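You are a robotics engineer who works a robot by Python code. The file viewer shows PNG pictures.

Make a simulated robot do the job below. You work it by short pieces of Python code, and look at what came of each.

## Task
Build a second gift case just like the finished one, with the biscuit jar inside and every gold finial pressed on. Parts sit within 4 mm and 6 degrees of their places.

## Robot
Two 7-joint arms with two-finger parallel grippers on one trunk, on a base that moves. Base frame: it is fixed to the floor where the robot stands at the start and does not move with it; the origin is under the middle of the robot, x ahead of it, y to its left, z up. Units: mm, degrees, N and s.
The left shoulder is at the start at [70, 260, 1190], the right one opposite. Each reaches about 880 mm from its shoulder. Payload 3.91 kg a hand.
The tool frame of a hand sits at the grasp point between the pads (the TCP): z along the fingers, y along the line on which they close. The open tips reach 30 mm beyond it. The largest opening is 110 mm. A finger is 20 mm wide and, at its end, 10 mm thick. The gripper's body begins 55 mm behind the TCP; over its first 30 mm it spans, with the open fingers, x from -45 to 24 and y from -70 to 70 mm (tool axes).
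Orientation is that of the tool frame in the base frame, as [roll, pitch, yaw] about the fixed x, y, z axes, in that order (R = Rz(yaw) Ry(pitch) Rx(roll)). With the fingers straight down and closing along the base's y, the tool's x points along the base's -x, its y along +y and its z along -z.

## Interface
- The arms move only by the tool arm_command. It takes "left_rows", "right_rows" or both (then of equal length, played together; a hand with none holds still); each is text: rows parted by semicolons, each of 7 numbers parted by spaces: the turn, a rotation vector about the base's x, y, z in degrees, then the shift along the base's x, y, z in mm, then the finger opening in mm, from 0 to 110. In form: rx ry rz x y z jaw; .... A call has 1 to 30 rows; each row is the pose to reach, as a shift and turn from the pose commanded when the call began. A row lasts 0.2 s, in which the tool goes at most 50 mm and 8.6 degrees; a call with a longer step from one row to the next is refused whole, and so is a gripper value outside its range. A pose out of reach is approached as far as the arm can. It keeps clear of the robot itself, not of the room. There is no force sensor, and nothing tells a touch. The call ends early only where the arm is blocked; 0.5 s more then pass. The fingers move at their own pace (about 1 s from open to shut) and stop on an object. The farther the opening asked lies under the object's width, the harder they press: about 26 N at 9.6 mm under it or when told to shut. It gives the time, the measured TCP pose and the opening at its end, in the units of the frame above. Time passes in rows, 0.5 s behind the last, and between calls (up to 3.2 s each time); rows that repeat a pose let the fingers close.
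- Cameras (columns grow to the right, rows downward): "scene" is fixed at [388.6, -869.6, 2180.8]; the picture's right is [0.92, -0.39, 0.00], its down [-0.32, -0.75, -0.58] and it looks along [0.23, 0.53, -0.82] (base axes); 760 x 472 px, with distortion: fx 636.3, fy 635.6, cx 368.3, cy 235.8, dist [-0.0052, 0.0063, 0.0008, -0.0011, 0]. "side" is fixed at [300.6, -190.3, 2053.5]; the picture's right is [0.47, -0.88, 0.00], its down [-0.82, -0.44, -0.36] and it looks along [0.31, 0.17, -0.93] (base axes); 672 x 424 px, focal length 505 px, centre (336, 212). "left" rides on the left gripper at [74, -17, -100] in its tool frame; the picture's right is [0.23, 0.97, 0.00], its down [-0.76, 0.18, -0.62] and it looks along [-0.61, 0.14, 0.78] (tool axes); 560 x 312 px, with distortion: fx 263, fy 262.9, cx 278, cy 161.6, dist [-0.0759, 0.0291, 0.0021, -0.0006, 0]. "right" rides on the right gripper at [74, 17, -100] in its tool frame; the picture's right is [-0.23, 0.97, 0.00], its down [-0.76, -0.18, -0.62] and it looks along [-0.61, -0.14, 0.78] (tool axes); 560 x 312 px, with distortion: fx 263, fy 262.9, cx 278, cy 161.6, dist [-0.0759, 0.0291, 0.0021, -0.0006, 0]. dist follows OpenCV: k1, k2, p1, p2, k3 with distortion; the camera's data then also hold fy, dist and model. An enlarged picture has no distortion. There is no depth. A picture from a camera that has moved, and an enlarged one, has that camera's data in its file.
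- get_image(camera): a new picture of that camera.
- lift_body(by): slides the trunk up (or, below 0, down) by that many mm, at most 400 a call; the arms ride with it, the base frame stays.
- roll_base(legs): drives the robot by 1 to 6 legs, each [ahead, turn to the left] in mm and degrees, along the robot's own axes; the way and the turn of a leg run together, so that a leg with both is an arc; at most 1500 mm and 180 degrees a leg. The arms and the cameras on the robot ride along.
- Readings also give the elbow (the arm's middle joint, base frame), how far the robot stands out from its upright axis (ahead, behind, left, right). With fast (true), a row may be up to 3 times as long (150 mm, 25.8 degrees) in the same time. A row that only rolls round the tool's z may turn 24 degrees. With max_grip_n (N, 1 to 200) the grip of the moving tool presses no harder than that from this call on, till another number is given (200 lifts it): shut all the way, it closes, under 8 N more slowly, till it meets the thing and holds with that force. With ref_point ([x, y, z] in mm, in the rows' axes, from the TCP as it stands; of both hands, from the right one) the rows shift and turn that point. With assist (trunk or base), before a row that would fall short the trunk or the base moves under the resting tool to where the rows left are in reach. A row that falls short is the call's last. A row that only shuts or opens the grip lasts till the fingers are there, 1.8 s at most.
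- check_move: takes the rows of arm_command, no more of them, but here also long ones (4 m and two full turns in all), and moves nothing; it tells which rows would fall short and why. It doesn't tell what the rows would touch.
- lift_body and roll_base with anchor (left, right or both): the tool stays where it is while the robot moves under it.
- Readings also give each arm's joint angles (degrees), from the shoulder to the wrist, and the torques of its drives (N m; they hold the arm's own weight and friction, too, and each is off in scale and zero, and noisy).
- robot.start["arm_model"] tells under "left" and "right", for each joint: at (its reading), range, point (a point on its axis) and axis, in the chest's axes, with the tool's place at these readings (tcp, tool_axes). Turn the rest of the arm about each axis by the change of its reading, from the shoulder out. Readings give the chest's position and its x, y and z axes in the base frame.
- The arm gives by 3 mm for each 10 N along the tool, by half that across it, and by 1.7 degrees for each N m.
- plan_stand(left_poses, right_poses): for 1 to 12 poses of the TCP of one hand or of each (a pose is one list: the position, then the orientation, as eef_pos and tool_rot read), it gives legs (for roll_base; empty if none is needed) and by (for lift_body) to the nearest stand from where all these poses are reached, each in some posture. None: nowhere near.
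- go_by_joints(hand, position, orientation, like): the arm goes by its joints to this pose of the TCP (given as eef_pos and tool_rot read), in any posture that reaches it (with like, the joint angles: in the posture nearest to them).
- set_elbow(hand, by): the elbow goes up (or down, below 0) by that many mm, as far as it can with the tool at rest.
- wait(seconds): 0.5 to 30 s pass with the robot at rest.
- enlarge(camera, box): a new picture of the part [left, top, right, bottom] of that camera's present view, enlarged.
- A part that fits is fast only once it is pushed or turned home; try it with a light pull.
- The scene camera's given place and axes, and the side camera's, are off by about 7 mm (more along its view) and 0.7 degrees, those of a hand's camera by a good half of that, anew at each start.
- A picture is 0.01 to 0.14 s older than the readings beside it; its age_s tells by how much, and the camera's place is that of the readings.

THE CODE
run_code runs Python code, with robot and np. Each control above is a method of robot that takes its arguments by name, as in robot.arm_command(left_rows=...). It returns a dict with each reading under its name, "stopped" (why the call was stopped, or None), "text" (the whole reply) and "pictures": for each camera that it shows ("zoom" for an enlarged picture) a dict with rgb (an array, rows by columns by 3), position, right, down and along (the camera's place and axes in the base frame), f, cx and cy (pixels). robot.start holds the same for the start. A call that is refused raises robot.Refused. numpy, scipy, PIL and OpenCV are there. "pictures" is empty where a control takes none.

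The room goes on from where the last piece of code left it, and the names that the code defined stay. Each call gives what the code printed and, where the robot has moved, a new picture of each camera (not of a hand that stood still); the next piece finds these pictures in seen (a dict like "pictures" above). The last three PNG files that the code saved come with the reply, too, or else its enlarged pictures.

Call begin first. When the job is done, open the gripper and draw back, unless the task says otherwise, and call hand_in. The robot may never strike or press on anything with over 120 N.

Request:
begin()

```text
The code runs in /workdir/runs/start0.
time: 0.0
left_eef_pos: [591.0, 105.8, 1132.6]
left_tool_rot: [-179.9, -0.1, -179.9]
left_finger_gap: 109.9
left_joint angles: [122.6, 4.2, -114.2, 68.3, -83.6, 37.9, 149.1]
left_joint torques: [20.09, 1.07, 4.68, -4.53, -0.5, -0.08, 0.36]
left_elbow: [395.3, 259.7, 1385.8]
right_eef_pos: [392.0, -656.2, 1071.7]
right_tool_rot: [-180.0, -0.1, 180.0]
right_finger_gap: 109.7
right_joint angles: [142.3, 23.7, 122.6, 93.5, 28.2, 43.4, 141.9]
right_joint torques: [14.54, -12.0, -2.8, -5.1, -0.21, 0.09, 0.03]
right_elbow: [289.7, -436.7, 1446.0]
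trunk travel left (down, up): [-700.0, 240.0]
robot x, y, heading: [-0.6, -0.5, 0.1]
stands out: [644.0, 284.0, 339.0, 727.0]
chest position: [0.1, -0.3, 1190.4]
chest axes: [[1.0, 0.0, -0.0002], [0.0, 1.0, 0.0002], [0.0002, -0.0002, 1.0]]
at 0 s; pictures: scene, right, left, side
```

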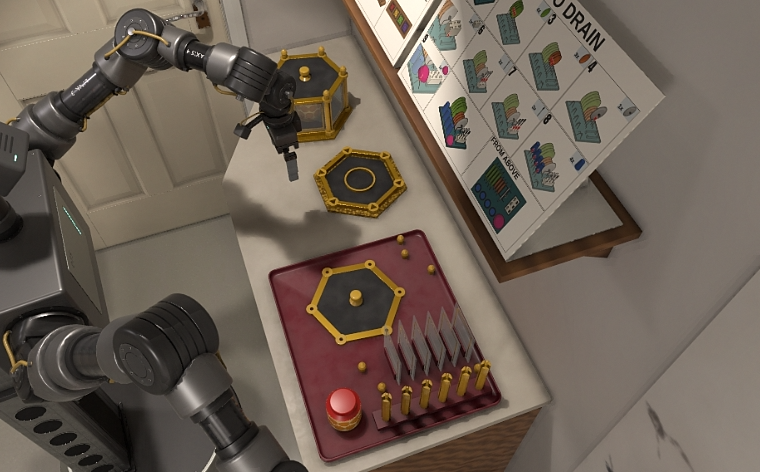

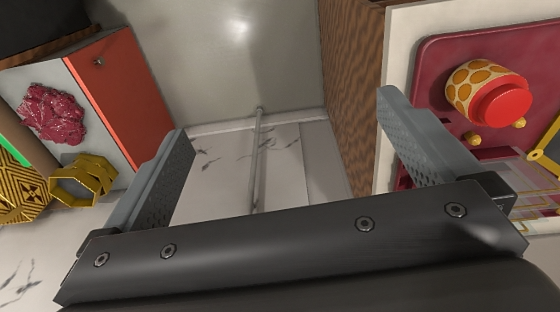

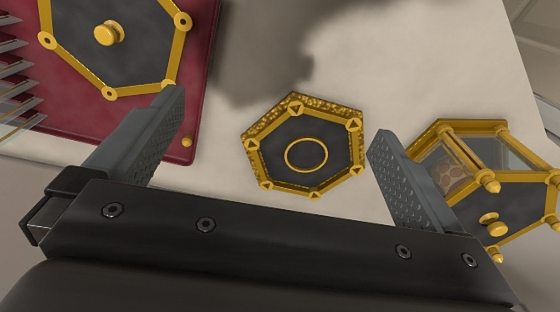

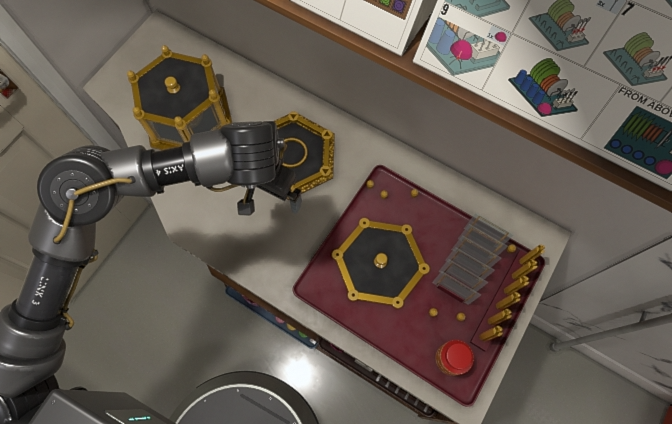

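```python
import json
from PIL import Image
s=robot.start
print(s.keys())
for k,v in s['pictures'].items(): print(k,{a:b for a,b in v.items() if a!='rgb'})
print(s['arm_model'])
def zoom(cam,box,name):
    r=robot.enlarge(camera=cam,box=box)
    p=r['pictures']['zoom']
    Image.fromarray(p['rgb']).save(name+'.png')
    print(name,p['rgb'].shape,{a:b for a,b in p.items() if a!='rgb'})
    return p
z1=zoom('scene',[255,30,375,150],'z1')
z2=zoom('scene',[300,130,420,230],'z2')
z3=zoom('scene',[360,290,510,440],'z3')
```

```text
dict_keys(['stopped', 'text', 'time', 'left_eef_pos', 'left_tool_rot', 'left_finger_gap', 'left_joint angles', 'left_joint torques', 'left_elbow', 'right_eef_pos', 'right_tool_rot', 'right_finger_gap', 'right_joint angles', 'right_joint torques', 'right_elbow', 'trunk travel left (down, up)', 'robot x, y, heading', 'stands out', 'chest position', 'chest axes', 'pictures', 'arm_model'])
scene {'position': array([ 388.6, -869.6, 2180.8]), 'right': array([ 0.9214, -0.3886,  0.    ]), 'down': array([-0.3169, -0.7513, -0.579 ]), 'along': array([ 0.225 ,  0.5335, -0.8154]), 'f': 636.3, 'cx': 368.3, 'cy': 235.8, 'fy': 635.6, 'dist': array([-0.0052,  0.0063,  0.0008, -0.0011,  0.    ]), 'model': 'radial', 'age_s': 0.055}
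right {'position': array([ 316.2, -639.2, 1171.8]), 'right': array([ 2.272e-01,  9.739e-01, -6.000e-04]), 'down': array([ 0.7616, -0.1773,  0.6234]), 'along': array([ 0.6069, -0.1421, -0.782 ]), 'f': 263.0, 'cx': 278.0, 'cy': 161.6, 'fy': 262.9, 'dist': array([-0.0759,  0.0291,  0.0021, -0.0006,  0.    ]), 'model': 'radial', 'age_s': 0.035}
left {'position': array([ 517.4,   89.3, 1233.8]), 'right': array([-0.2268,  0.974 ,  0.0015]), 'down': array([0.7641, 0.177 , 0.6203]), 'along': array([ 0.6039,  0.1418, -0.7844]), 'f': 263.0, 'cx': 278.0, 'cy': 161.6, 'fy': 262.9, 'dist': array([-0.0759,  0.0291,  0.0021, -0.0006,  0.    ]), 'model': 'radial', 'age_s': 0.053}
side {'position': array([ 300.6, -190.3, 2053.5]), 'right': array([ 0.4725, -0.8813,  0.    ]), 'down': array([-0.8238, -0.4417, -0.3554]), 'along': array([ 0.3132,  0.1679, -0.9347]), 'f': 505.4, 'cx': 336.0, 'cy': 212.0, 'age_s': 0.085}
{'left': {'at': [122.64, 4.18, -114.15, 68.27, -83.65, 37.94, 149.14], 'range': [[-66.0, 170.0], [-23.0, 147.0], [-147.0, 147.0], [2.0, 144.0], [-84.0, 84.0], [-115.0, 115.0], [-172.0, 172.0]], 'point': [[69.8, 188.0, 0.0], [69.8, 260.4, 0.0], [165.1, 268.7, 61.1], [396.1, 259.8, 194.0], [549.0, 82.4, 192.8], [589.8, 106.8, 131.6], [589.8, 106.8, 76.6]], 'axis': [[0.0, -1.0, 0.0002], [-0.5394, 0.0002, 0.842], [-0.8398, -0.073, -0.538], [0.4671, 0.4079, -0.7845], [-0.6777, -0.4048, -0.614], [-0.5128, 0.8585, 0.0], [0.0009, 0.0005, 1.0]], 'slides': [False, False, False, False, False, False, False], 'tcp': [589.7, 106.7, -58.4], 'tool_axes': [[-1.0, 0.0001, 0.0009], [0.0001, 1.0, -0.0005], [-0.0009, -0.0005, -1.0]]}, 'right': {'at': [142.3, 23.75, 122.56, 93.47, 28.23, 43.38, 141.87], 'range': [[-66.0, 170.0], [-23.0, 147.0], [-147.0, 147.0], [2.0, 144.0], [-84.0, 84.0], [-115.0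, 115.0], [-172.0, 172.0]], 'point': [[69.8, -187.6, 0.1], [69.8, -259.9, 0.1], [133.3, -305.6, 82.4], [288.3, -436.2, 255.7], [348.8, -623.2, 128.4], [390.7, -656.0, 72.1], [390.7, -656.0, 17.1]], 'axis': [[0.0, -1.0, 0.0002], [0.7914, -0.0001, -0.6113], [0.5596, -0.4026, 0.7244], [0.7995, 0.4926, -0.3438], [0.5718, -0.4486, 0.6869], [0.6173, 0.7867, -0.0001], [0.0001, -0.0002, -1.0]], 'slides': [False, False, False, False, False, False, False], 'tcp': [390.7, -656.1, -117.9], 'tool_axes': [[-1.0, -0.0002, -0.0001], [-0.0002, 1.0, -0.0002], [0.0001, -0.0002, -1.0]]}}
z1 (473, 760, 3) {'position': array([ 388.6, -869.6, 2180.8]), 'right': array([ 0.9214, -0.3886,  0.    ]), 'down': array([-0.3169, -0.7513, -0.579 ]), 'along': array([ 0.225 ,  0.5335, -0.8154]), 'f': 2497.9, 'cx': 589.1, 'cy': 809.9, 'age_s': 0.055}
z2 (473, 760, 3) {'position': array([ 388.6, -869.6, 2180.8]), 'right': array([ 0.9214, -0.3886,  0.    ]), 'down': array([-0.3169, -0.7513, -0.579 ]), 'along': array([ 0.225 ,  0.5335, -0.8154]), 'f': 3002.1, 'cx': 418.9, 'cy': 500.0, 'age_s': 0.055}
z3 (473, 760, 3) {'position': array([ 388.6, -869.6, 2180.8]), 'right': array([ 0.9214, -0.3886,  0.    ]), 'down': array([-0.3169, -0.7513, -0.579 ]), 'along': array([ 0.225 ,  0.5335, -0.8154]), 'f': 2001.4, 'cx': 169.8, 'cy': -170.7, 'age_s': 0.055}
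at 0 s; pictures: z1.png, z2.png, z3.png
```

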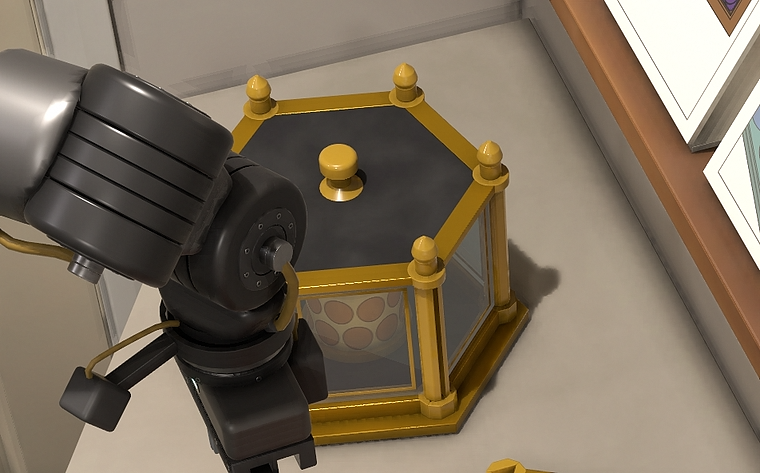

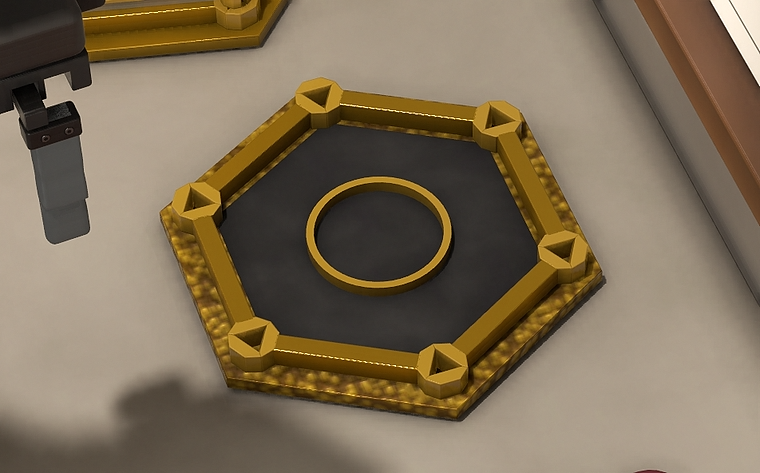

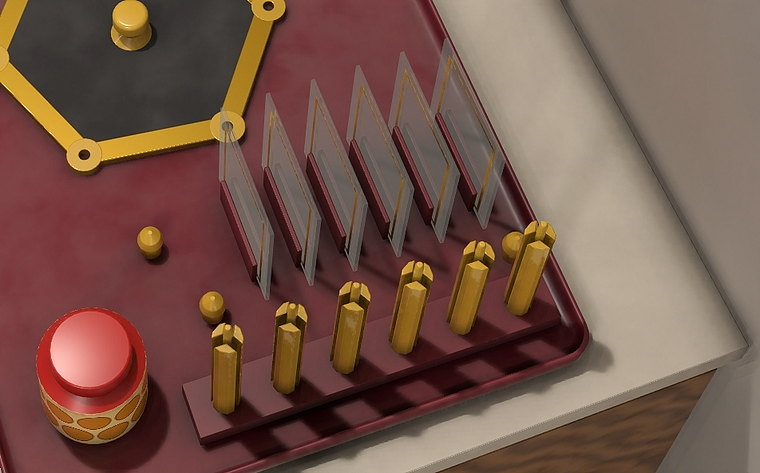

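```python
z4=zoom('scene',[372,355,462,425],'z4')
z5=zoom('side',[430,210,560,350],'z5')
z6=zoom('side',[110,35,250,165],'z6')
```

```text
z4 (473, 760, 3) {'position': array([ 388.6, -869.6, 2180.8]), 'right': array([ 0.9214, -0.3886,  0.    ]), 'down': array([-0.3169, -0.7513, -0.579 ]), 'along': array([ 0.225 ,  0.5335, -0.8154]), 'f': 4287.7, 'cx': 51.1, 'cy': -804.0, 'age_s': 0.055}
z5 (424, 672, 3) {'position': array([ 300.6, -190.3, 2053.5]), 'right': array([ 0.4725, -0.8813,  0.    ]), 'down': array([-0.8238, -0.4417, -0.3554]), 'along': array([ 0.3132,  0.1679, -0.9347]), 'f': 1530.6, 'cx': -145.5, 'cy': 6.1, 'age_s': 0.085}
z6 (424, 672, 3) {'position': array([ 300.6, -190.3, 2053.5]), 'right': array([ 0.4725, -0.8813,  0.    ]), 'down': array([-0.8238, -0.4417, -0.3554]), 'along': array([ 0.3132,  0.1679, -0.9347]), 'f': 1648.4, 'cx': 844.8, 'cy': 577.3, 'age_s': 0.085}
at 0 s; pictures: z4.png, z5.png, z6.png
```

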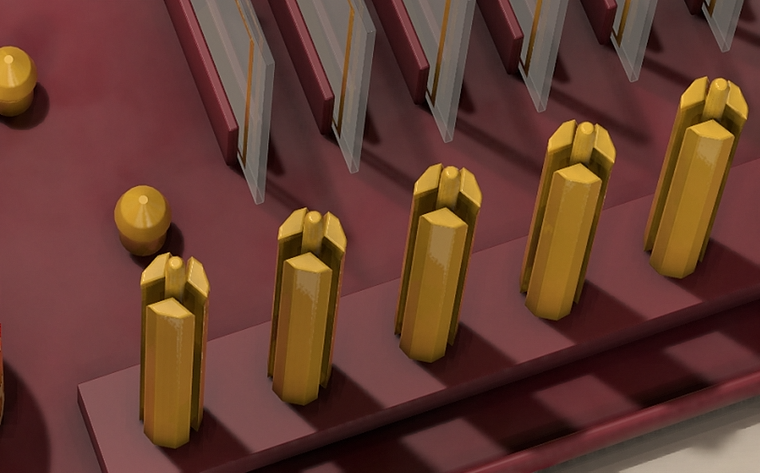

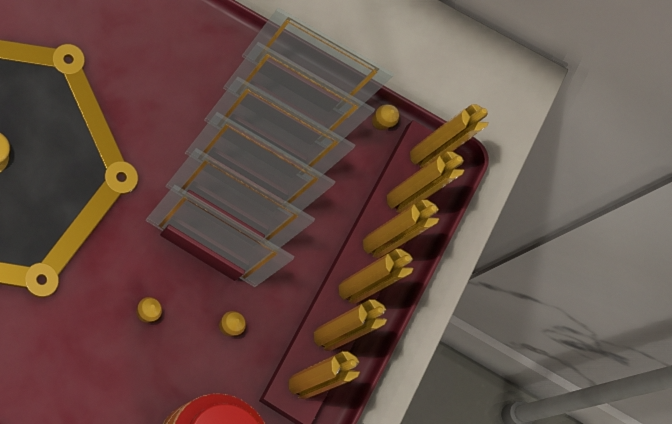

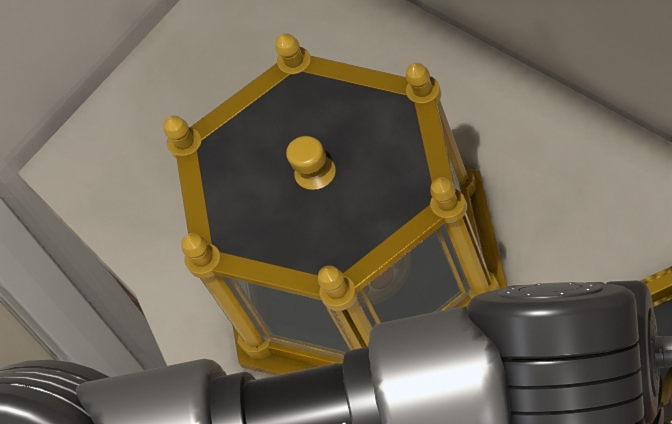

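```python
import cv2
from scipy.spatial.transform import Rotation as Rot
from scipy.optimize import least_squares
np.set_printoptions(precision=2,suppress=True,linewidth=160)
def camR(p): return np.array([p['right'],p['down'],p['along']],float)
def Kof(p): return np.array([[p['f'],0,p['cx']],[0,p.get('fy',p['f']),p['cy']],[0,0,1.]])
def ray(p,uv):
    d=p.get('dist',None)
    if d is None: xy=np.array([(uv[0]-p['cx'])/p['f'],(uv[1]-p['cy'])/p.get('fy',p['f'])])
    else: xy=cv2.undistortPoints(np.array([[uv]],float),Kof(p),np.array(d,float))[0,0]
    v=camR(p).T@np.array([xy[0],xy[1],1.])
    return np.array(p['position'],float),v/np.linalg.norm(v)
def proj(p,X):
    X=np.atleast_2d(np.array(X,float))
    c=(X-np.array(p['position']))@camR(p).T
    d=p.get('dist',None)
    d=np.zeros(5) if d is None else np.array(d,float)
    uv,_=cv2.projectPoints(c.reshape(-1,1,3),np.zeros(3),np.zeros(3),Kof(p),d)
    return uv.reshape(-1,2)
def onz(p,uv,z):
    o,v=ray(p,uv); return o+v*(z-o[2])/v[2]
def tri(obs):
    A=np.zeros((3,3));b=np.zeros(3);rs=[]
    for p,uv in obs:
        o,v=ray(p,uv);M=np.eye(3)-np.outer(v,v);A+=M;b+=M@o;rs.append((o,M))
    X=np.linalg.solve(A,b)
    return X,[round(float(np.linalg.norm(M@(X-o))),1) for o,M in rs]
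print('post top',tri([(z3,(228,327)),(z5,(353,363))]))
print('post top',tri([(z3,(542,223)),(z5,(481,113))]))
print('finial',tri([(z3,(150,234)),(z5,(151,309))]))
print('finial',tri([(z3,(211,299)),(z5,(235,324))]))
print('lid hole',tri([(z3,(84,155)),(z5,(41,280))]))
print('lid hole',tri([(z3,(227,126)),(z5,(121,177))]))
print('lid hole',tri([(z3,(268,7)),(z5,(68,59))]))
print('knob ref',tri([(z1,(338,157)),(z6,(305,151))]))
print('table corner',tri([(z3,(748,345)),(z5,(566,67))]))
z7=zoom('side',[270,100,350,200],'z7')
z8=zoom('side',[320,160,440,310],'z8')
z9=zoom('left',[225,80,385,210],'z9')
```

```text
post top (array([ 608.63, -434.45,  932.66]), [5.0, 5.0])
post top (array([ 830.75, -450.8 ,  934.  ]), [5.7, 5.7])
finial (array([ 607.03, -301.76,  803.67]), [5.8, 5.8])
finial (array([ 627.72, -366.38,  806.1 ]), [5.9, 5.9])
lid hole (array([ 589.7 , -213.18,  782.85]), [4.7, 4.7])
lid hole (array([ 700.13, -234.94,  786.18]), [4.7, 4.7])
lid hole (array([ 774.55, -149.78,  784.55]), [3.9, 3.9])
knob ref (array([788.41, 559.04, 946.99]), [0.0, 0.0])
table corner (array([ 979.87, -539.33,  775.36]), [5.1, 5.1])
z7 (424, 672, 3) {'position': array([ 300.6, -190.3, 2053.5]), 'right': array([ 0.47, -0.88,  0.  ]), 'down': array([-0.82, -0.44, -0.36]), 'along': array([ 0.31,  0.17, -0.93]), 'f': 2142.9, 'cx': 446.2, 'cy': 474.9, 'age_s': 0.085}
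z8 (424, 672, 3) {'position': array([ 300.6, -190.3, 2053.5]), 'right': array([ 0.47, -0.88,  0.  ]), 'down': array([-0.82, -0.44, -0.36]), 'along': array([ 0.31,  0.17, -0.93]), 'f': 1428.6, 'cx': 211.6, 'cy': 147.0, 'age_s': 0.085}
z9 (312, 560, 3) {'position': array([ 517.4,   89.3, 1233.8]), 'right': array([-0.23,  0.97,  0.  ]), 'down': array([0.76, 0.18, 0.62]), 'along': array([ 0.6 ,  0.14, -0.78]), 'f': 618.9, 'cx': 214.4, 'cy': 196.4, 'age_s': 0.053}
at 0 s; pictures: z7.png, z8.png, z9.png
```

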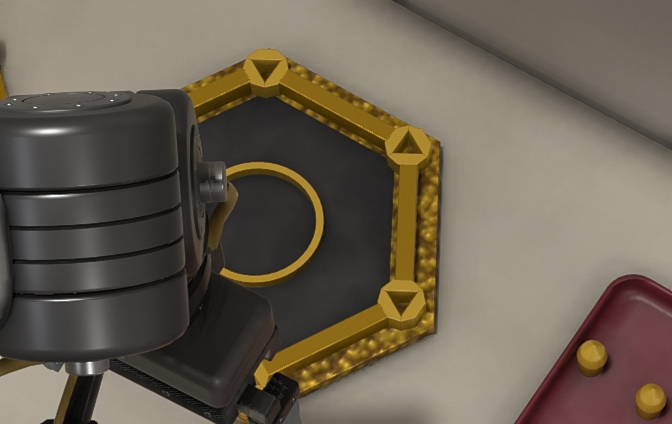

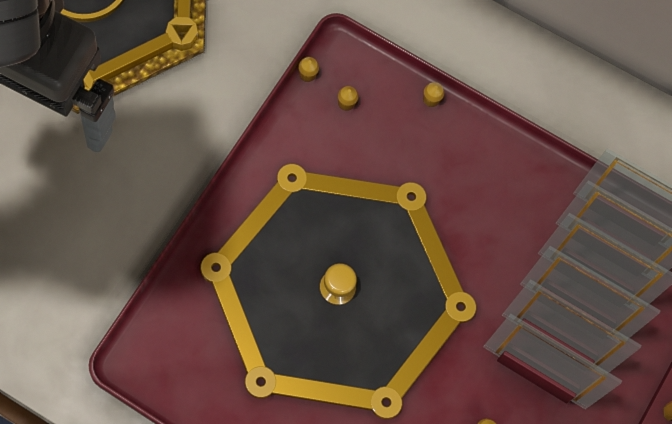

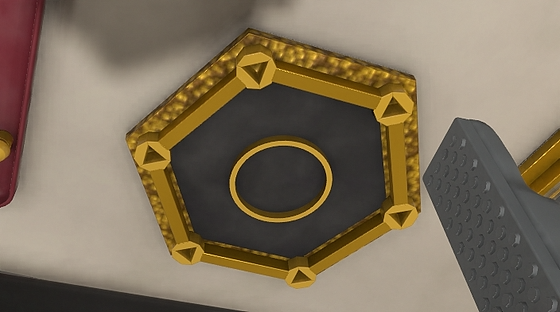

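```python
for a,b,c in [((497,119),(266,71),(302,275)),((563,249),(407,147),(188,253)),((443,362),(402,300),(153,153))]:
    print(tri([(z2,a),(z7,b),(z9,c)]), tri([(z7,b),(z9,c)]), tri([(z2,a),(z9,c)]))
for a,c in [((254,339),(257,69)),((197,200),(393,107)),((319,95),(400,214))]:
    print(tri([(z2,a),(z9,c)]))
sc=s['pictures']['scene']; sd=s['pictures']['side']
for uv in [(227,172),(240,270),(306,466),(551,401),(350,36)]: print(uv,onz(sc,uv,775))
for uv in [(83,84),(152,12),(470,421),(572,232),(210,265),(170,240)]: print(uv,onz(sd,uv,775))
print('jar',tri([(z3,(91,350)),(sd,(459,358))]))
print('ref knob',tri([(z1,(338,157)),(z6,(305,151))]))
for a,b in [((258,76),(176,120)),((405,67),(288,38)),((489,144),(418,68)),((424,240),(443,183))]: print(tri([(z1,a),(z6,b)]))
print(robot.arm_command.__doc__)
print([m for m in dir(robot) if not m.startswith('_')])
```

```text
(array([920.36, 274.36, 807.97]), [3.1, 4.8, 2.8]) (array([909.74, 269.14, 820.48]), [2.6, 2.6]) (array([922.32, 272.88, 808.59]), [1.6, 1.6])
(array([911.76, 160.15, 813.45]), [3.8, 6.0, 3.6]) (array([897.45, 156.39, 830.9 ]), [2.8, 2.8]) (array([913.92, 157.74, 814.07]), [2.0, 2.0])
(array([812.34, 110.31, 810.99]), [4.9, 5.2, 4.7]) (array([799.61, 107.51, 829.29]), [2.9, 2.9]) (array([813.65, 107.71, 811.84]), [3.9, 3.9])
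(array([721.48, 170.94, 807.29]), [2.4, 2.4])
(array([729.17, 285.41, 805.7 ]), [2.0, 2.0])
(array([829.14, 335.08, 807.48]), [1.6, 1.6])
(227, 172) [485.66 421.02 775.  ]
(240, 270) [425.6   79.35 775.  ]
(306, 466) [ 416.34 -458.81  775.  ]
(551, 401) [ 981.72 -540.09  775.  ]
(350, 36) [1050.91  864.58  775.  ]
(83, 84) [732.44 900.9  775.  ]
(152, 12) [1052.79  878.06  775.  ]
(470, 421) [ 416.21 -483.93  775.  ]
(572, 232) [ 976.04 -542.15  775.  ]
(210, 265) [443.99 258.63 775.  ]
(170, 240) [451.13 389.61 775.  ]
jar (array([ 526.17, -389.28,  863.72]), [7.4, 7.4])
ref knob (array([788.41, 559.04, 946.99]), [0.0, 0.0])
(array([760.9 , 661.62, 954.41]), [0.2, 0.2])
(array([868.32, 628.75, 954.37]), [0.5, 0.5])
(array([893.15, 518.05, 956.51]), [0.2, 0.2])
(array([812.63, 442.19, 953.55]), [0.5, 0.5])
None
['Refused', 'start']
at 0 s; pictures: none, as the robot has not moved
```

```python
import time, os
print(os.cpu_count())
AM=s['arm_model']
def fk(hand,q,full=False):
    m=AM[hand];R=np.eye(3);t=np.zeros(3);pts=[];axs=[]
    for i in range(7):
        a=np.array(m['axis'][i]);a=a/np.linalg.norm(a);p=np.array(m['point'][i])
        pts.append(R@p+t);axs.append(R@a)
        Ri=Rot.from_rotvec(a*np.radians(q[i]-m['at'][i])).as_matrix()
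        t=R@(p-Ri@p)+t;R=R@Ri
    P=R@np.array(m['tcp'])+t;RR=R@np.array(m['tool_axes']).T
    return (P,RR,np.array(pts),np.array(axs)) if full else (P,RR)
for q4 in [2,10,20,30,45,68,90,120,144]:
    q=list(AM['left']['at']);q[3]=q4
    P,RR,pts,axs=fk('left',q,True)
    print(q4,np.linalg.norm(pts[5]-pts[1]),np.linalg.norm(pts[3]-pts[1]),np.linalg.norm(pts[5]-pts[3]))
dn=[180,0,180]
for h in ['left','right']:
  for poses in [[[920,274,930]+dn,[830,-450,930]+dn],[[920,274,930]+dn,[920,274,1080]+dn,[830,335,930]+dn],[[830,-450,930]+dn,[608,-440,930]+dn]]:
    try:
        r=robot.plan_stand(**{h+'_poses':poses}); print(h,r['text'])
    except Exception as e: print(e)
```

```text
2
2 624.7853216240688 379.61566089928374 254.60253337309896
10 626.9421104978425 379.61566089928374 254.60253337309894
20 625.6130713366812 379.61566089928374 254.60253337309896
30 619.8249113680097 379.61566089928374 254.602533373099
45 602.9081268770205 379.61566089928374 254.60253337309902
68 558.5984393227503 379.61566089928374 254.60253337309902
90 497.3170519768839 379.61566089928374 254.60253337309896
120 389.97468331868413 379.61566089928374 254.602533373099
144 292.76592396621805 379.61566089928374 254.60253337309896
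left legs: None
by: None
left legs: [[0.0, 68.2], [403.9, 0.0], [0.0, -128.2]]
by: 0.0
left legs: [[0.0, -76.0], [309.2, 0.0], [0.0, 16.0]]
by: 0.0
right legs: None
by: None
right legs: [[0.0, 68.2], [403.9, 0.0], [0.0, -8.2]]
by: 0.0
right legs: [[0.0, -63.4], [167.7, 0.0], [0.0, 93.4]]
by: 0.0
at 0 s; pictures: scene, side
```

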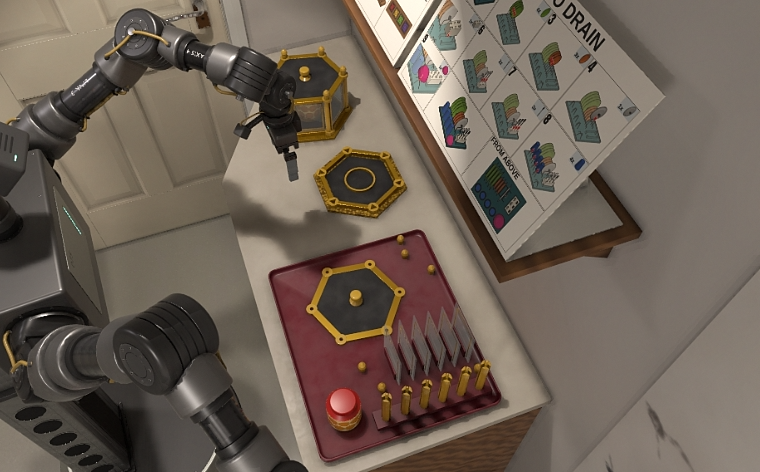

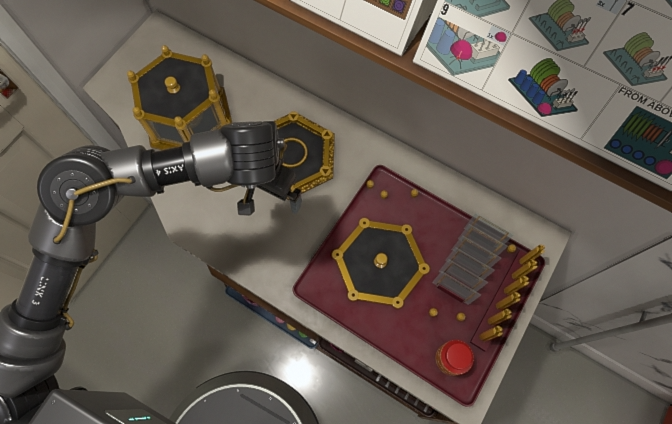

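```python
def rpy2R(a): return Rot.from_euler('xyz',a,degrees=True).as_matrix()
def R2rpy(R): return Rot.from_matrix(R).as_euler('xyz',degrees=True)
def Rz(a): return Rot.from_euler('z',a,degrees=True).as_matrix()
def Ry(a): return Rot.from_euler('y',a,degrees=True).as_matrix()
def Rx(a): return Rot.from_euler('x',a,degrees=True).as_matrix()
RD=np.diag([-1.,1,-1])
def down(yaw,tilt=0): return Rz(yaw)@Ry(-tilt)@RD   # yaw: direction the camera looks; tilt>0: fingers point ahead
def rvec(R): return Rot.from_matrix(R).as_rotvec(degrees=True)
ST={'last':s}
CMD={h:{'p':np.array(s[h+'_eef_pos'],float),'R':rpy2R(s[h+'_tool_rot']),'jaw':110.} for h in ['left','right']}
LOG=[]
def sync(hands=('left','right')):
    r=ST['last']
    for h in hands:
        CMD[h]['p']=np.array(r[h+'_eef_pos'],float);CMD[h]['R']=rpy2R(r[h+'_tool_rot'])
def meas(h='left'):
    r=ST['last'];return np.array(r[h+'_eef_pos'],float),rpy2R(r[h+'_tool_rot'])
def show(h='left'):
    r=ST['last'];p,R=meas(h)
    print(f"t={r['time']} {h} p={p} err={p-CMD[h]['p']} rerr={rvec(R@CMD[h]['R'].T)} gap={r[h+'_finger_gap']} q={r[h+'_joint angles']} stop={r['stopped']}")
def mkrows(h,p,R,jaw,v,w,hold=0):
    c=CMD[h];dp=p-c['p'];rv=rvec(R@c['R'].T)
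    n=int(max(1,np.ceil(np.linalg.norm(dp)/v),np.ceil(np.linalg.norm(rv)/w)))
    return [(c['p']+dp*i/n,Rot.from_rotvec(rv*i/n,degrees=True).as_matrix()@c['R'],jaw) for i in list(range(1,n+1))+[n]*hold]
def rowtxt(h,rows):
    c=CMD[h]
    return '; '.join(' '.join('%.3f'%x for x in list(rvec(R@c['R'].T))+list(p-c['p'])+[j]) for p,R,j in rows)
class Stop(Exception): pass
def play(h,rows,soft=False,**kw):
    for i in range(0,len(rows),30):
        ch=rows[i:i+30]
        r=robot.arm_command(**{h+'_rows':rowtxt(h,ch)},**kw)
        ST['last']=r
        CMD[h].update(p=ch[-1][0].copy(),R=ch[-1][1].copy(),jaw=ch[-1][2])
        LOG.append((h,CMD[h]['p'].copy(),CMD[h]['R'].copy(),{k:v for k,v in r.items() if k!='pictures'}))
        if r['stopped']:
            print('STOPPED',r['text']);sync([h])
            if not soft: raise Stop(r['stopped'])
            break
    return r
def mv(p=None,R=None,jaw=None,h='left',v=40,w=7,hold=0,d=None,quiet=False,**kw):
    c=CMD[h]
    p=c['p'].copy() if p is None else np.array(p,float)
    if d is not None: p=p+np.array(d,float)
    R=c['R'] if R is None else R
    jaw=c['jaw'] if jaw is None else jaw
    r=play(h,mkrows(h,p,R,jaw,v,w,hold),**kw)
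    if not quiet: show(h)
    return r
def chk(p,R,h='left'):
    r=robot.check_move(**{h+'_rows':rowtxt(h,[(np.array(p,float),R,CMD[h]['jaw'])])});print(r['text']);return r
print(R2rpy(down(0)))
for uv in [(100,248),(230,215)]: print('door foot',onz(sc,uv,0))
for uv in [(0,195),(110,350),(150,330),(130,370),(230,290),(310,348),(320,350),(440,420)]: print('side floor',uv,onz(sd,uv,0))
chk([300,-330,1060],down(0),'right')
r=mv([300,-330,1060],down(0),h='right')
print(r['text']); print(r['pictures'].keys())
```

```text
[180.   0. 180.]
door foot [-58.1  932.54   0.  ]
door foot [484.99 889.8    0.  ]
side floor (0, 195) [ 360.2 1520.3    0. ]
side floor (110, 350) [ 55.74 688.2    0.  ]
side floor (150, 330) [193.59 594.86   0.  ]
side floor (130, 370) [ 31.73 573.58   0.  ]
side floor (230, 290) [481.06 400.24   0.  ]
side floor (310, 348) [434.56  -2.2    0.  ]
side floor (320, 350) [446.49 -40.64   0.  ]
side floor (440, 420) [ 436.22 -561.19    0.  ]
right hand would fall short: row 1 (row 1: joint 4 at its end (1 is at the shoulder); short by 55.0 mm and 0.0 degrees; the last pose is in reach with the trunk moved by -100.0 mm; with assist the robot looks for a place from which the rows are in reach)
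t=3.0 right p=[ 313.4 -381.  1060.6] err=[ 13.4 -51.    0.6] rerr=[ 0.2  0.3 -0.1] gap=109.7 q=[159.0, 1.5, 146.4, 143.9, 10.9, 17.7, 151.1] stop=None
time: 3.0
left_eef_pos: [591.5, 106.3, 1132.2]
left_tool_rot: [-179.9, -0.1, -179.9]
left_finger_gap: 109.9
left_joint angles: [122.6, 4.1, -114.2, 68.2, -83.6, 37.9, 149.1]
left_joint torques: [20.19, 0.96, 4.55, -3.98, -0.41, -0.03, 0.25]
left_elbow: [396.7, 259.9, 1383.8]
right_eef_pos: [313.4, -381.0, 1060.6]
right_tool_rot: [179.8, -0.3, 179.9]
right_finger_gap: 109.7
right_joint angles: [159.0, 1.5, 146.4, 143.9, 10.9, 17.7, 151.1]
right_joint torques: [10.53, -2.84, -1.66, -2.76, -0.26, 0.07, -0.01]
right_elbow: [229.5, -286.3, 1533.6]
right hand out of reach, approached as far as the arm can: row 8 (row 8: joint 3, 4 at its end (1 is at the shoulder); short by 15.0 mm and 1.0 degrees)
right joints allow a turn about the tool's z of: [20.0, -320.0]
trunk travel left (down, up): [-700.0, 240.0]
robot x, y, heading: [-0.6, -0.5, 0.1]
stands out: [644.0, 284.0, 340.0, 452.0]
chest position: [0.5, 0.8, 1191.2]
chest axes: [[1.0, 0.0, -0.0005], [0.0, 1.0, -0.0005], [0.0005, 0.0005, 1.0]]
dict_keys([])
at 3 s; pictures: scene, right, side
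```

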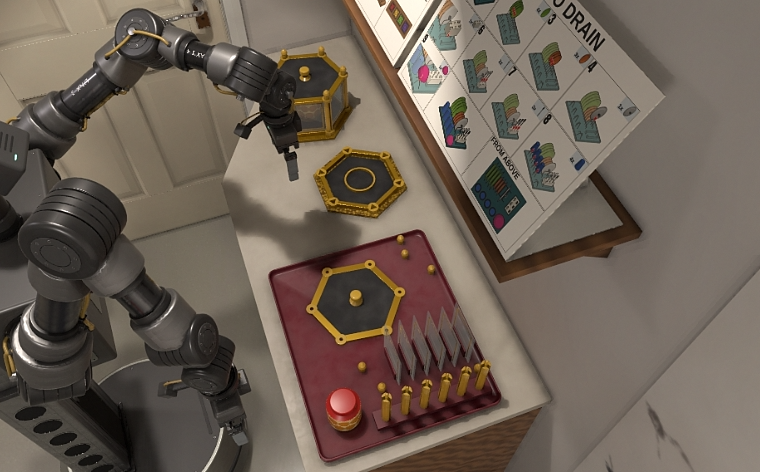

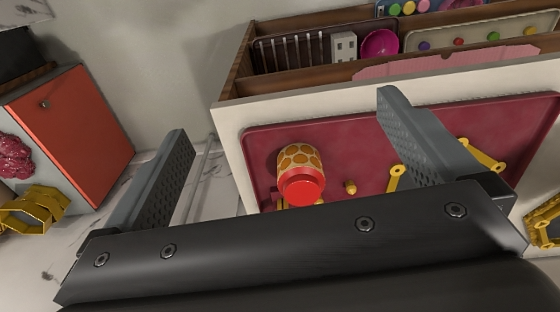

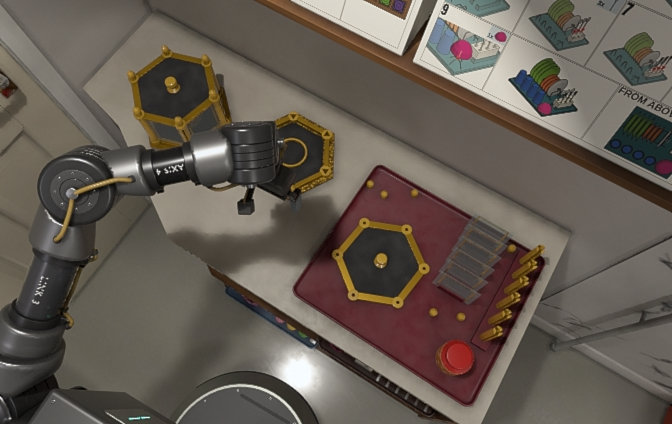

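```python
_old_play=play
def play(h,rows,soft=False,**kw):
    for i in range(0,len(rows),30):
        ch=rows[i:i+30]
        r=robot.arm_command(**{h+'_rows':rowtxt(h,ch)},**kw)
        ST['last']=r
        CMD[h].update(p=ch[-1][0].copy(),R=ch[-1][1].copy(),jaw=ch[-1][2])
        LOG.append((h,CMD[h]['p'].copy(),CMD[h]['R'].copy(),{k:v for k,v in r.items() if k!='pictures'}))
        bad=[l for l in r['text'].split('\n') if 'out of reach' in l or 'short' in l or 'block' in l]
        if r['stopped'] or bad:
            print('STOPPED',r['stopped'],bad);show(h);sync([h])
            if not soft: raise Stop(str(r['stopped'])+str(bad))
            break
    return r
sync(['right'])
r=mv([330,-390,1020],down(0),h='right')
print(r.keys())
RNG=np.array(AM['left']['range'])
def ik(hand,P,R,q0,iters=60,center=True):
    q=np.array(q0,float);rng=np.array(AM[hand]['range']);mid=rng.mean(1);half=(rng[:,1]-rng[:,0])/2
    for it in range(iters):
        p,Rr,pts,axs=fk(hand,q,True)
        e=np.r_[(P-p)/200,Rot.from_matrix(R@Rr.T).as_rotvec()]
        J=np.vstack([np.cross(axs,p-pts).T/200,axs.T])
        Jp=J.T@np.linalg.inv(J@J.T+1e-4*np.eye(6))
        dq=Jp@e
        if center and it<iters-10:
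            x=(q-mid)/half
            dq+=(np.eye(7)-Jp@J)@(-0.3*x**7)
        m=np.abs(dq).max()
        if m>0.3:dq*=0.3/m
        q=np.clip(q+np.degrees(dq),rng[:,0],rng[:,1])
    p,Rr,pts,axs=fk(hand,q,True)
    return q,np.linalg.norm(P-p)+200*np.linalg.norm(Rot.from_matrix(R@Rr.T).as_rotvec()),pts[3]
def ikw(stand,P,R,q0,hand='left'):
    x,y,hd,cz=stand
    q,e,el=ik(hand,Rz(hd).T@(np.array(P,float)-[x,y,cz]),Rz(hd).T@R,q0)
    return q,e,Rz(hd)@el+[x,y,cz]
for stand,pts in [((120,200,-60,1190),[(920,274,920),(721,171,920),(820,222,1080)]),((120,330,-90,1190),[(920,274,920),(721,171,920),(820,222,1080)])]:
  print(stand)
  for P in pts:
    for yaw in [-94,-4,56]:
        out=[]
        for q0 in ([120,40,-100,70,-40,40,100],[60,60,-60,70,0,80,0],[120,40,-100,70,-40,40,-100]):
            q,e,el=ikw(stand,P,down(yaw),q0)
            if e<1: out.append((np.round(q),np.round(el[2])))
        print(P,yaw,out[:2])
```

```text
t=4.6 right p=[ 331.1 -391.6 1021.1] err=[ 1.1 -1.6  1.1] rerr=[ 0.2  0.2 -0.1] gap=109.7 q=[147.9, 0.9, 142.7, 141.4, 18.7, 11.4, 150.5] stop=None
dict_keys(['stopped', 'text', 'time', 'left_eef_pos', 'left_tool_rot', 'left_finger_gap', 'left_joint angles', 'left_joint torques', 'left_elbow', 'right_eef_pos', 'right_tool_rot', 'right_finger_gap', 'right_joint angles', 'right_joint torques', 'right_elbow', "right joints allow a turn about the tool's z of", 'trunk travel left (down, up)', 'robot x, y, heading', 'stands out', 'chest position', 'chest axes', 'pictures'])
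(120, 200, -60, 1190)
(920, 274, 920) -94 [(array([-24., 112., -17.,  82., -50.,  26.,  59.]), np.float64(1302.0))]
(920, 274, 920) -4 []
(920, 274, 920) 56 []
(721, 171, 920) -94 [(array([-23., 116.,  -4., 127., -53.,   2.,  99.]), np.float64(1326.0))]
(721, 171, 920) -4 []
(721, 171, 920) 56 []
(820, 222, 1080) -94 [(array([  0., 129., -19., 107., -60.,  31.,  75.]), np.float64(1418.0))]
(820, 222, 1080) -4 []
(820, 222, 1080) 56 []
(120, 330, -90, 1190)
(920, 274, 920) -94 [(array([ 46., 119., -91.,  82., -51.,  25.,  57.]), np.float64(1299.0)), (array([-12., 119., -94.,  86.,  18.,  32.,  94.]), np.float64(1345.0))]
(920, 274, 920) -4 [(array([ 58., 119., -91.,  79., -63.,  20., 141.]), np.float64(1272.0)), (array([ -44.,  117.,  -93.,   82.,   53.,   24., -157.]), np.float64(1295.0))]
(920, 274, 920) 56 [(array([  28.,  120.,  -92.,   85.,  -31.,   31., -142.]), np.float64(1332.0)), (array([  15.,  120.,  -92.,   86.,  -16.,   33., -134.]), np.float64(1346.0))]
(721, 171, 920) -94 [(array([ 39., 121., -73., 128., -53.,   2.,  98.]), np.float64(1326.0)), (array([ -0., 129., -68., 128., -17.,   3., 100.]), np.float64(1407.0))]
(721, 171, 920) -4 [(array([  31.,  122.,  -71.,  128.,  -46.,    2., -172.]), np.float64(1346.0))]
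(721, 171, 920) 56 [(array([  42.,  121.,  -74.,  128.,  -55.,    2., -113.]), np.float64(1320.0)), (array([  45.,  120.,  -75.,  128.,  -58.,    2., -113.]), np.float64(1311.0))]
(820, 222, 1080) -94 []
(820, 222, 1080) -4 []
(820, 222, 1080) 56 [(array([  34.,  138.,  -62.,  107.,  -62.,   31., -137.]), np.float64(1414.0))]
at 5 s; pictures: scene, right, side
```

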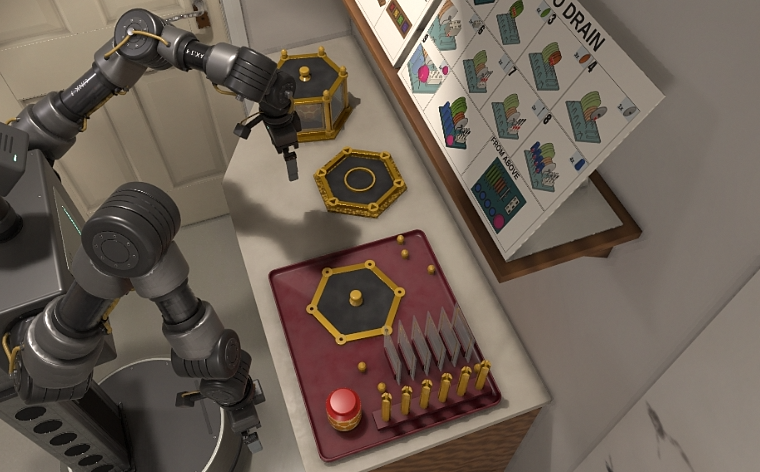

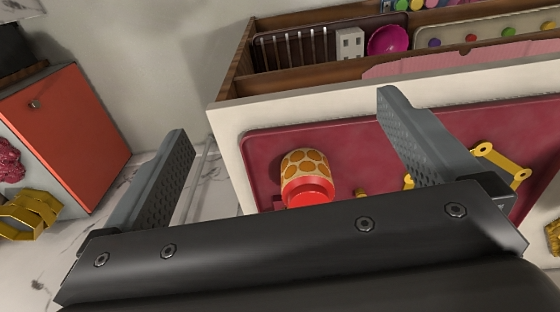

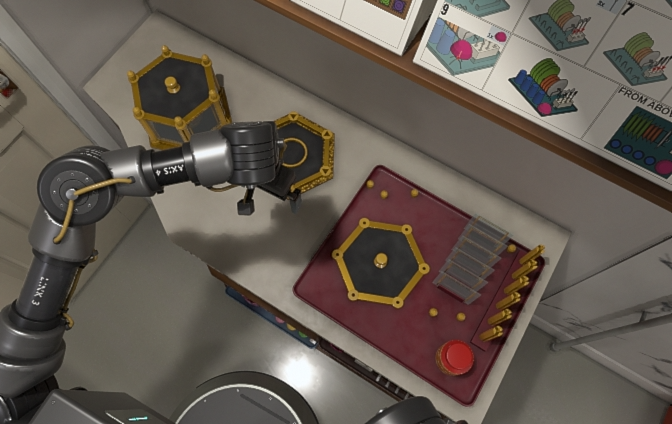

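```python
def pic(cam='left',name=None):
    r=robot.get_image(camera=cam);p=r['pictures'][cam]
    if name: Image.fromarray(p['rgb']).save(name+'.png')
    return p
mv([300,-520,1080],down(110),h='right')
mv([250,-560,1100],down(220),h='right')
mv(None,down(220,35),h='right')
a=pic('right','a')
mv(None,down(265,35),h='right')
b=pic('right','b')
print('board corners')
print(tri([(sc,(505,277)),(sd,(660,200))]))
```

```text
t=8.7 right p=[ 300.6 -521.3 1079.7] err=[ 0.6 -1.3 -0.3] rerr=[0.28 0.1  0.  ] gap=109.7 q=[149.7, 6.2, 116.3, 129.0, 27.8, 28.6, 22.9] stop=None
t=12.5 right p=[ 249.7 -561.6 1101.7] err=[-0.3 -1.6  1.7] rerr=[-0.04 -0.42  0.4 ] gap=109.7 q=[152.5, 9.5, 105.1, 127.6, 29.2, 32.0, -97.4] stop=None
t=14.0 right p=[ 249.5 -559.2 1101.1] err=[-0.5  0.8  1.1] rerr=[ 0.19 -0.23  0.3 ] gap=109.7 q=[130.4, -8.2, 110.3, 129.5, 15.7, 28.8, -88.6] stop=None
t=16.0 right p=[ 247.8 -562.1 1102.6] err=[-2.2 -2.1  2.6] rerr=[ 0.18 -0.18 -0.99] gap=109.7 q=[149.8, -2.3, 123.3, 143.8, 0.4, -4.2, -130.6] stop=None
board corners
(array([ 778.5 , -481.37, 1356.09]), [0.6, 0.6])
at 16 s; pictures: scene, right, side, a.png, b.png
```

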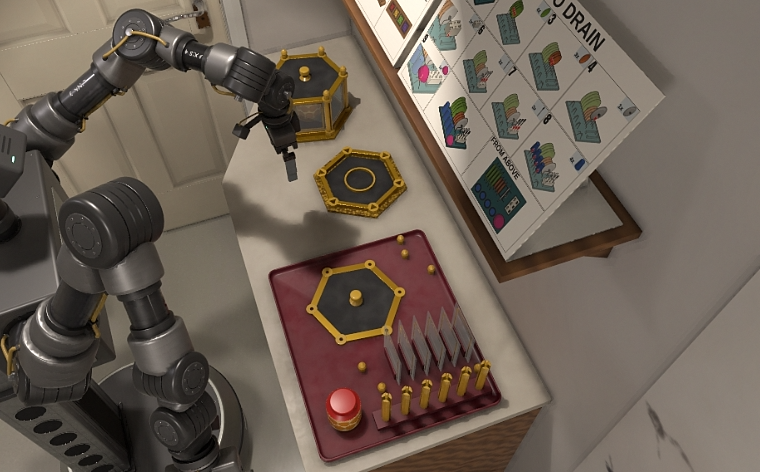

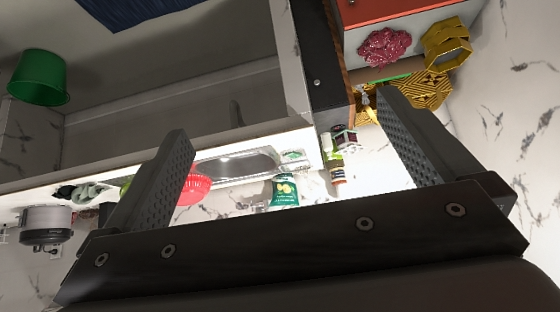

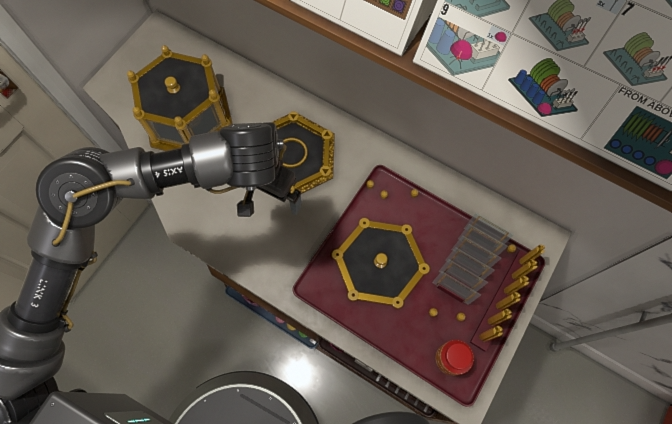

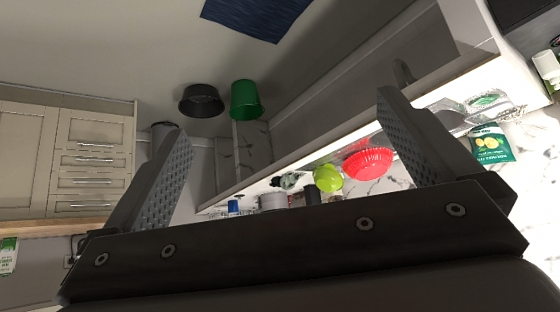

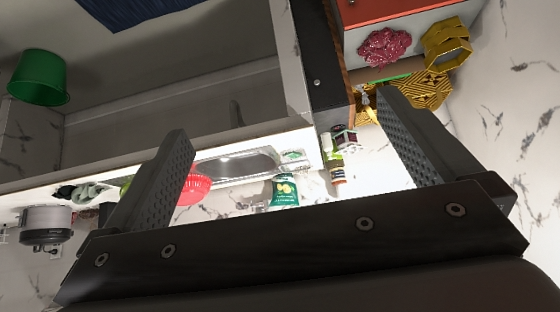

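```python
for uv in [(140,215),(310,160),(0,195)]: print('counter',onz(b,uv,900))
for uv in [(280,60),(100,110),(200,0),(110,30)]: print('floor',onz(b,uv,0))
mv([250,-560,1100],down(220,0),h='right')
mv([300,-560,1100],down(110),h='right')
mv([400,-640,1100],down(30),h='right')
chk([480,-680,1150],down(35,75),'right')
mv([480,-680,1150],down(35,75),h='right')
c=pic('right','c')
zz=zoom('scene',[470,160,660,300],'zz')
zz2=zoom('scene',[330,0,470,90],'zz2')
```

```text
counter [ -817.91 -1589.27   900.  ]
counter [  175.94 -1248.82   900.  ]
counter [-711.19 -926.46  900.  ]
floor [   22.4  -1862.52     0.  ]
floor [-1402.34 -1762.85     0.  ]
floor [ -203.55 -1267.39     0.  ]
floor [ -707.95 -1226.45     0.  ]
t=18.3 right p=[ 251.5 -561.4 1100.8] err=[ 1.5 -1.4  0.8] rerr=[ 0.88  0.34 -0.7 ] gap=109.7 q=[153.9, 10.3, 107.5, 126.8, 26.2, 33.3, -96.0] stop=None
t=22.1 right p=[ 300.9 -560.9 1101.8] err=[ 0.9 -0.9  1.8] rerr=[ 0.17 -0.79 -0.7 ] gap=109.7 q=[152.7, 10.0, 114.2, 122.1, 26.4, 34.1, 21.9] stop=None
t=25.0 right p=[ 401.4 -640.5 1100.8] err=[ 1.4 -0.5  0.8] rerr=[-0.83 -0.36 -0.7 ] gap=109.7 q=[148.7, 22.5, 128.7, 95.0, 16.8, 46.8, 109.4] stop=None
every row is in reach
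t=27.8 right p=[ 481.4 -680.8 1151.2] err=[ 1.4 -0.8  1.2] rerr=[ 0.11  0.44 -0.65] gap=109.7 q=[160.5, 69.7, 143.1, 62.8, 69.0, 44.5, 133.4] stop=None
zz (473, 760, 3) {'position': array([ 388.6, -869.6, 2180.8]), 'right': array([ 0.92, -0.39,  0.  ]), 'down': array([-0.32, -0.75, -0.58]), 'along': array([ 0.23,  0.53, -0.82]), 'f': 2141.3, 'cx': -283.3, 'cy': 256.1, 'age_s': 0.036}
zz2 (473, 760, 3) {'position': array([ 388.6, -869.6, 2180.8]), 'right': array([ 0.92, -0.39,  0.  ]), 'down': array([-0.32, -0.75, -0.58]), 'along': array([ 0.23,  0.53, -0.82]), 'f': 3325.2, 'cx': 213.4, 'cy': 1235.9, 'age_s': 0.036}
at 28 s; pictures: scene, right, side, c.png, zz.png, zz2.png
```

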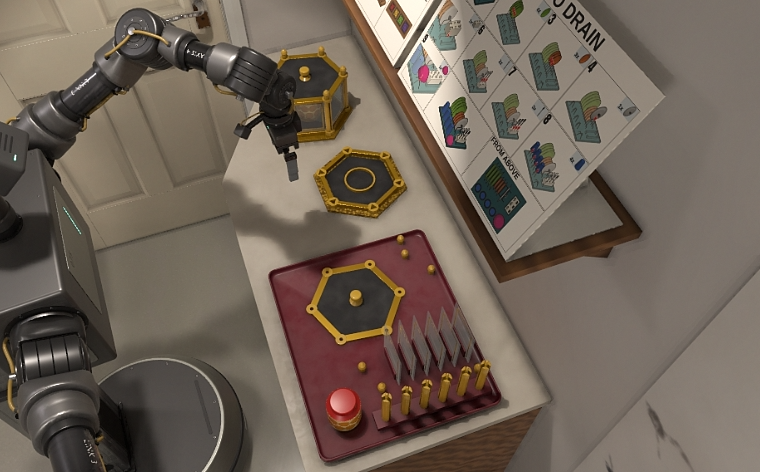

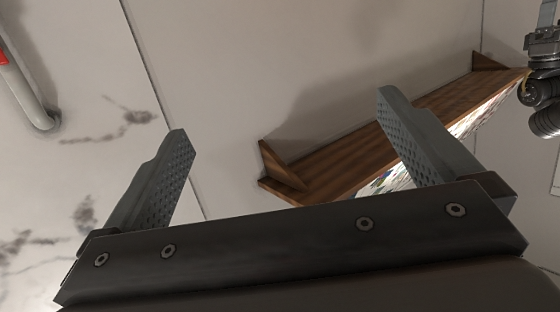

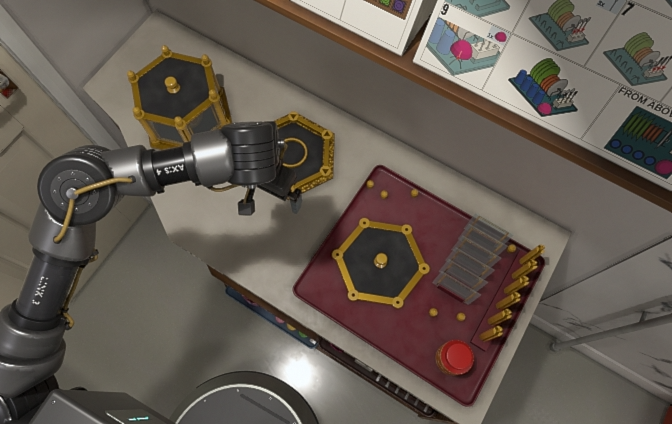

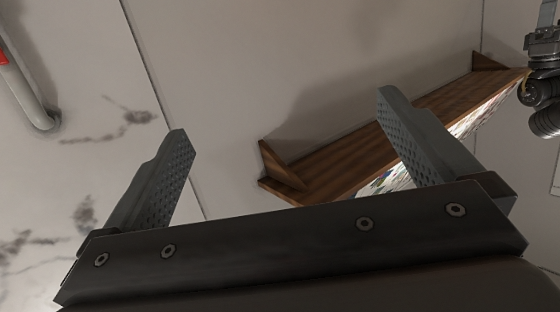

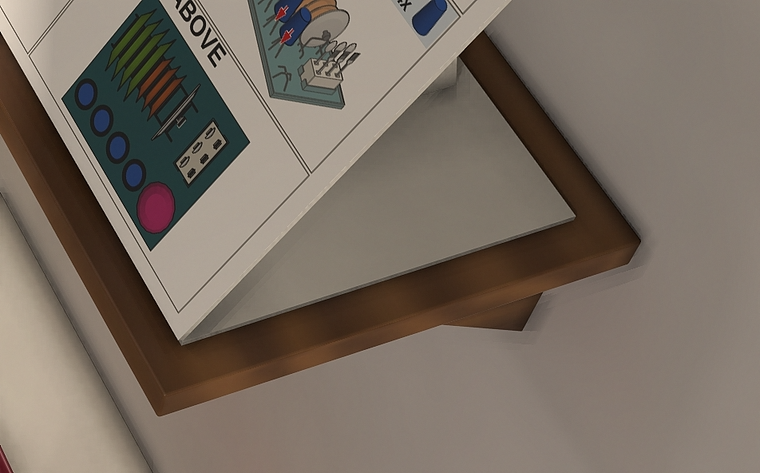

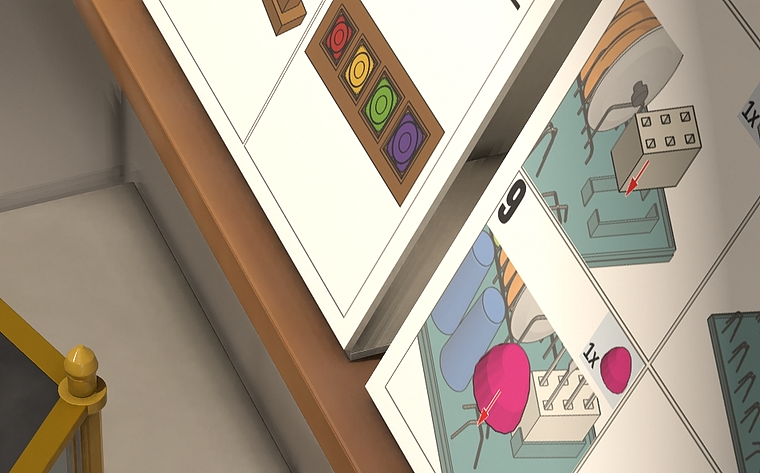

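```python
X,e=tri([(zz,(628,263)),(c,(258,180))]);print('shelf rear under corner',X,e)
print('bracket tip',tri([(zz,(523,330)),(c,(259,140))]))
zs=X[2]
print('front lower corner',onz(zz,(160,415),zs))
for uv in [(100,50),(330,470)]: print(onz(zz2,(uv[0]-25,uv[1]),zs))
for uv in [(240,0),(400,75),(672,208)]: print('side',onz(sd,uv,zs))
for uv in [(340,200),(500,97),(528,72)]: print('c',onz(c,uv,zs))
mv([400,-640,1100],down(30),h='right')
mv([340,-400,1020],down(30),h='right')
print(ST['last']['text'])
```

```text
shelf rear under corner [ 975.83 -519.63 1401.36] [1.2, 1.2]
bracket tip (array([ 979.42, -486.34, 1299.83]), [2.4, 2.4])
front lower corner [ 744.77 -508.83 1401.36]
[ 772.2   177.01 1401.36]
[ 758.16  -74.38 1401.36]
side [ 772.93  241.83 1401.36]
side [ 764.48  -53.37 1401.36]
side [ 744.17 -480.38 1401.36]
c [ 734.67 -449.59 1401.36]
c [ 762.81  325.9  1401.36]
c [ 815.62  718.34 1401.36]
t=30.5 right p=[ 400.3 -640.8 1101.1] err=[ 0.3 -0.8  1.1] rerr=[-0.5   0.06 -0.8 ] gap=109.7 q=[135.0, 17.1, 109.4, 91.2, 52.9, 41.6, 125.6] stop=None
t=33.1 right p=[ 342.1 -401.7 1020. ] err=[ 2.1 -1.7  0. ] rerr=[-0.79 -0.22 -0.7 ] gap=109.7 q=[129.2, -13.5, 115.5, 139.5, 51.4, 13.7, 118.4] stop=None
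time: 33.1
left_eef_pos: [589.6, 106.3, 1130.9]
left_tool_rot: [-179.9, -0.1, -179.9]
left_finger_gap: 109.9
left_joint angles: [122.5, 4.2, -114.1, 68.4, -83.6, 37.8, 149.2]
left_joint torques: [19.84, 0.41, 4.69, -3.94, -0.42, -0.09, 0.35]
left_elbow: [398.0, 260.9, 1386.0]
right_eef_pos: [342.1, -401.7, 1020.0]
right_tool_rot: [-179.2, -0.2, -150.7]
right_finger_gap: 109.7
right_joint angles: [129.2, -13.5, 115.5, 139.5, 51.4, 13.7, 118.4]
right_joint torques: [15.3, -1.51, -5.11, -2.12, -0.15, 0.14, 0.02]
right_elbow: [368.3, -199.1, 1416.1]
right joints allow a turn about the tool's z of: [50.0, -290.0]
trunk travel left (down, up): [-700.0, 240.0]
robot x, y, heading: [-0.6, -0.5, 0.1]
stands out: [643.0, 284.0, 339.0, 468.0]
chest position: [0.3, 0.2, 1190.7]
chest axes: [[1.0, 0.0, -0.0001], [0.0, 1.0, 0.0003], [0.0001, -0.0003, 1.0]]
at 33 s; pictures: scene, right, side
```

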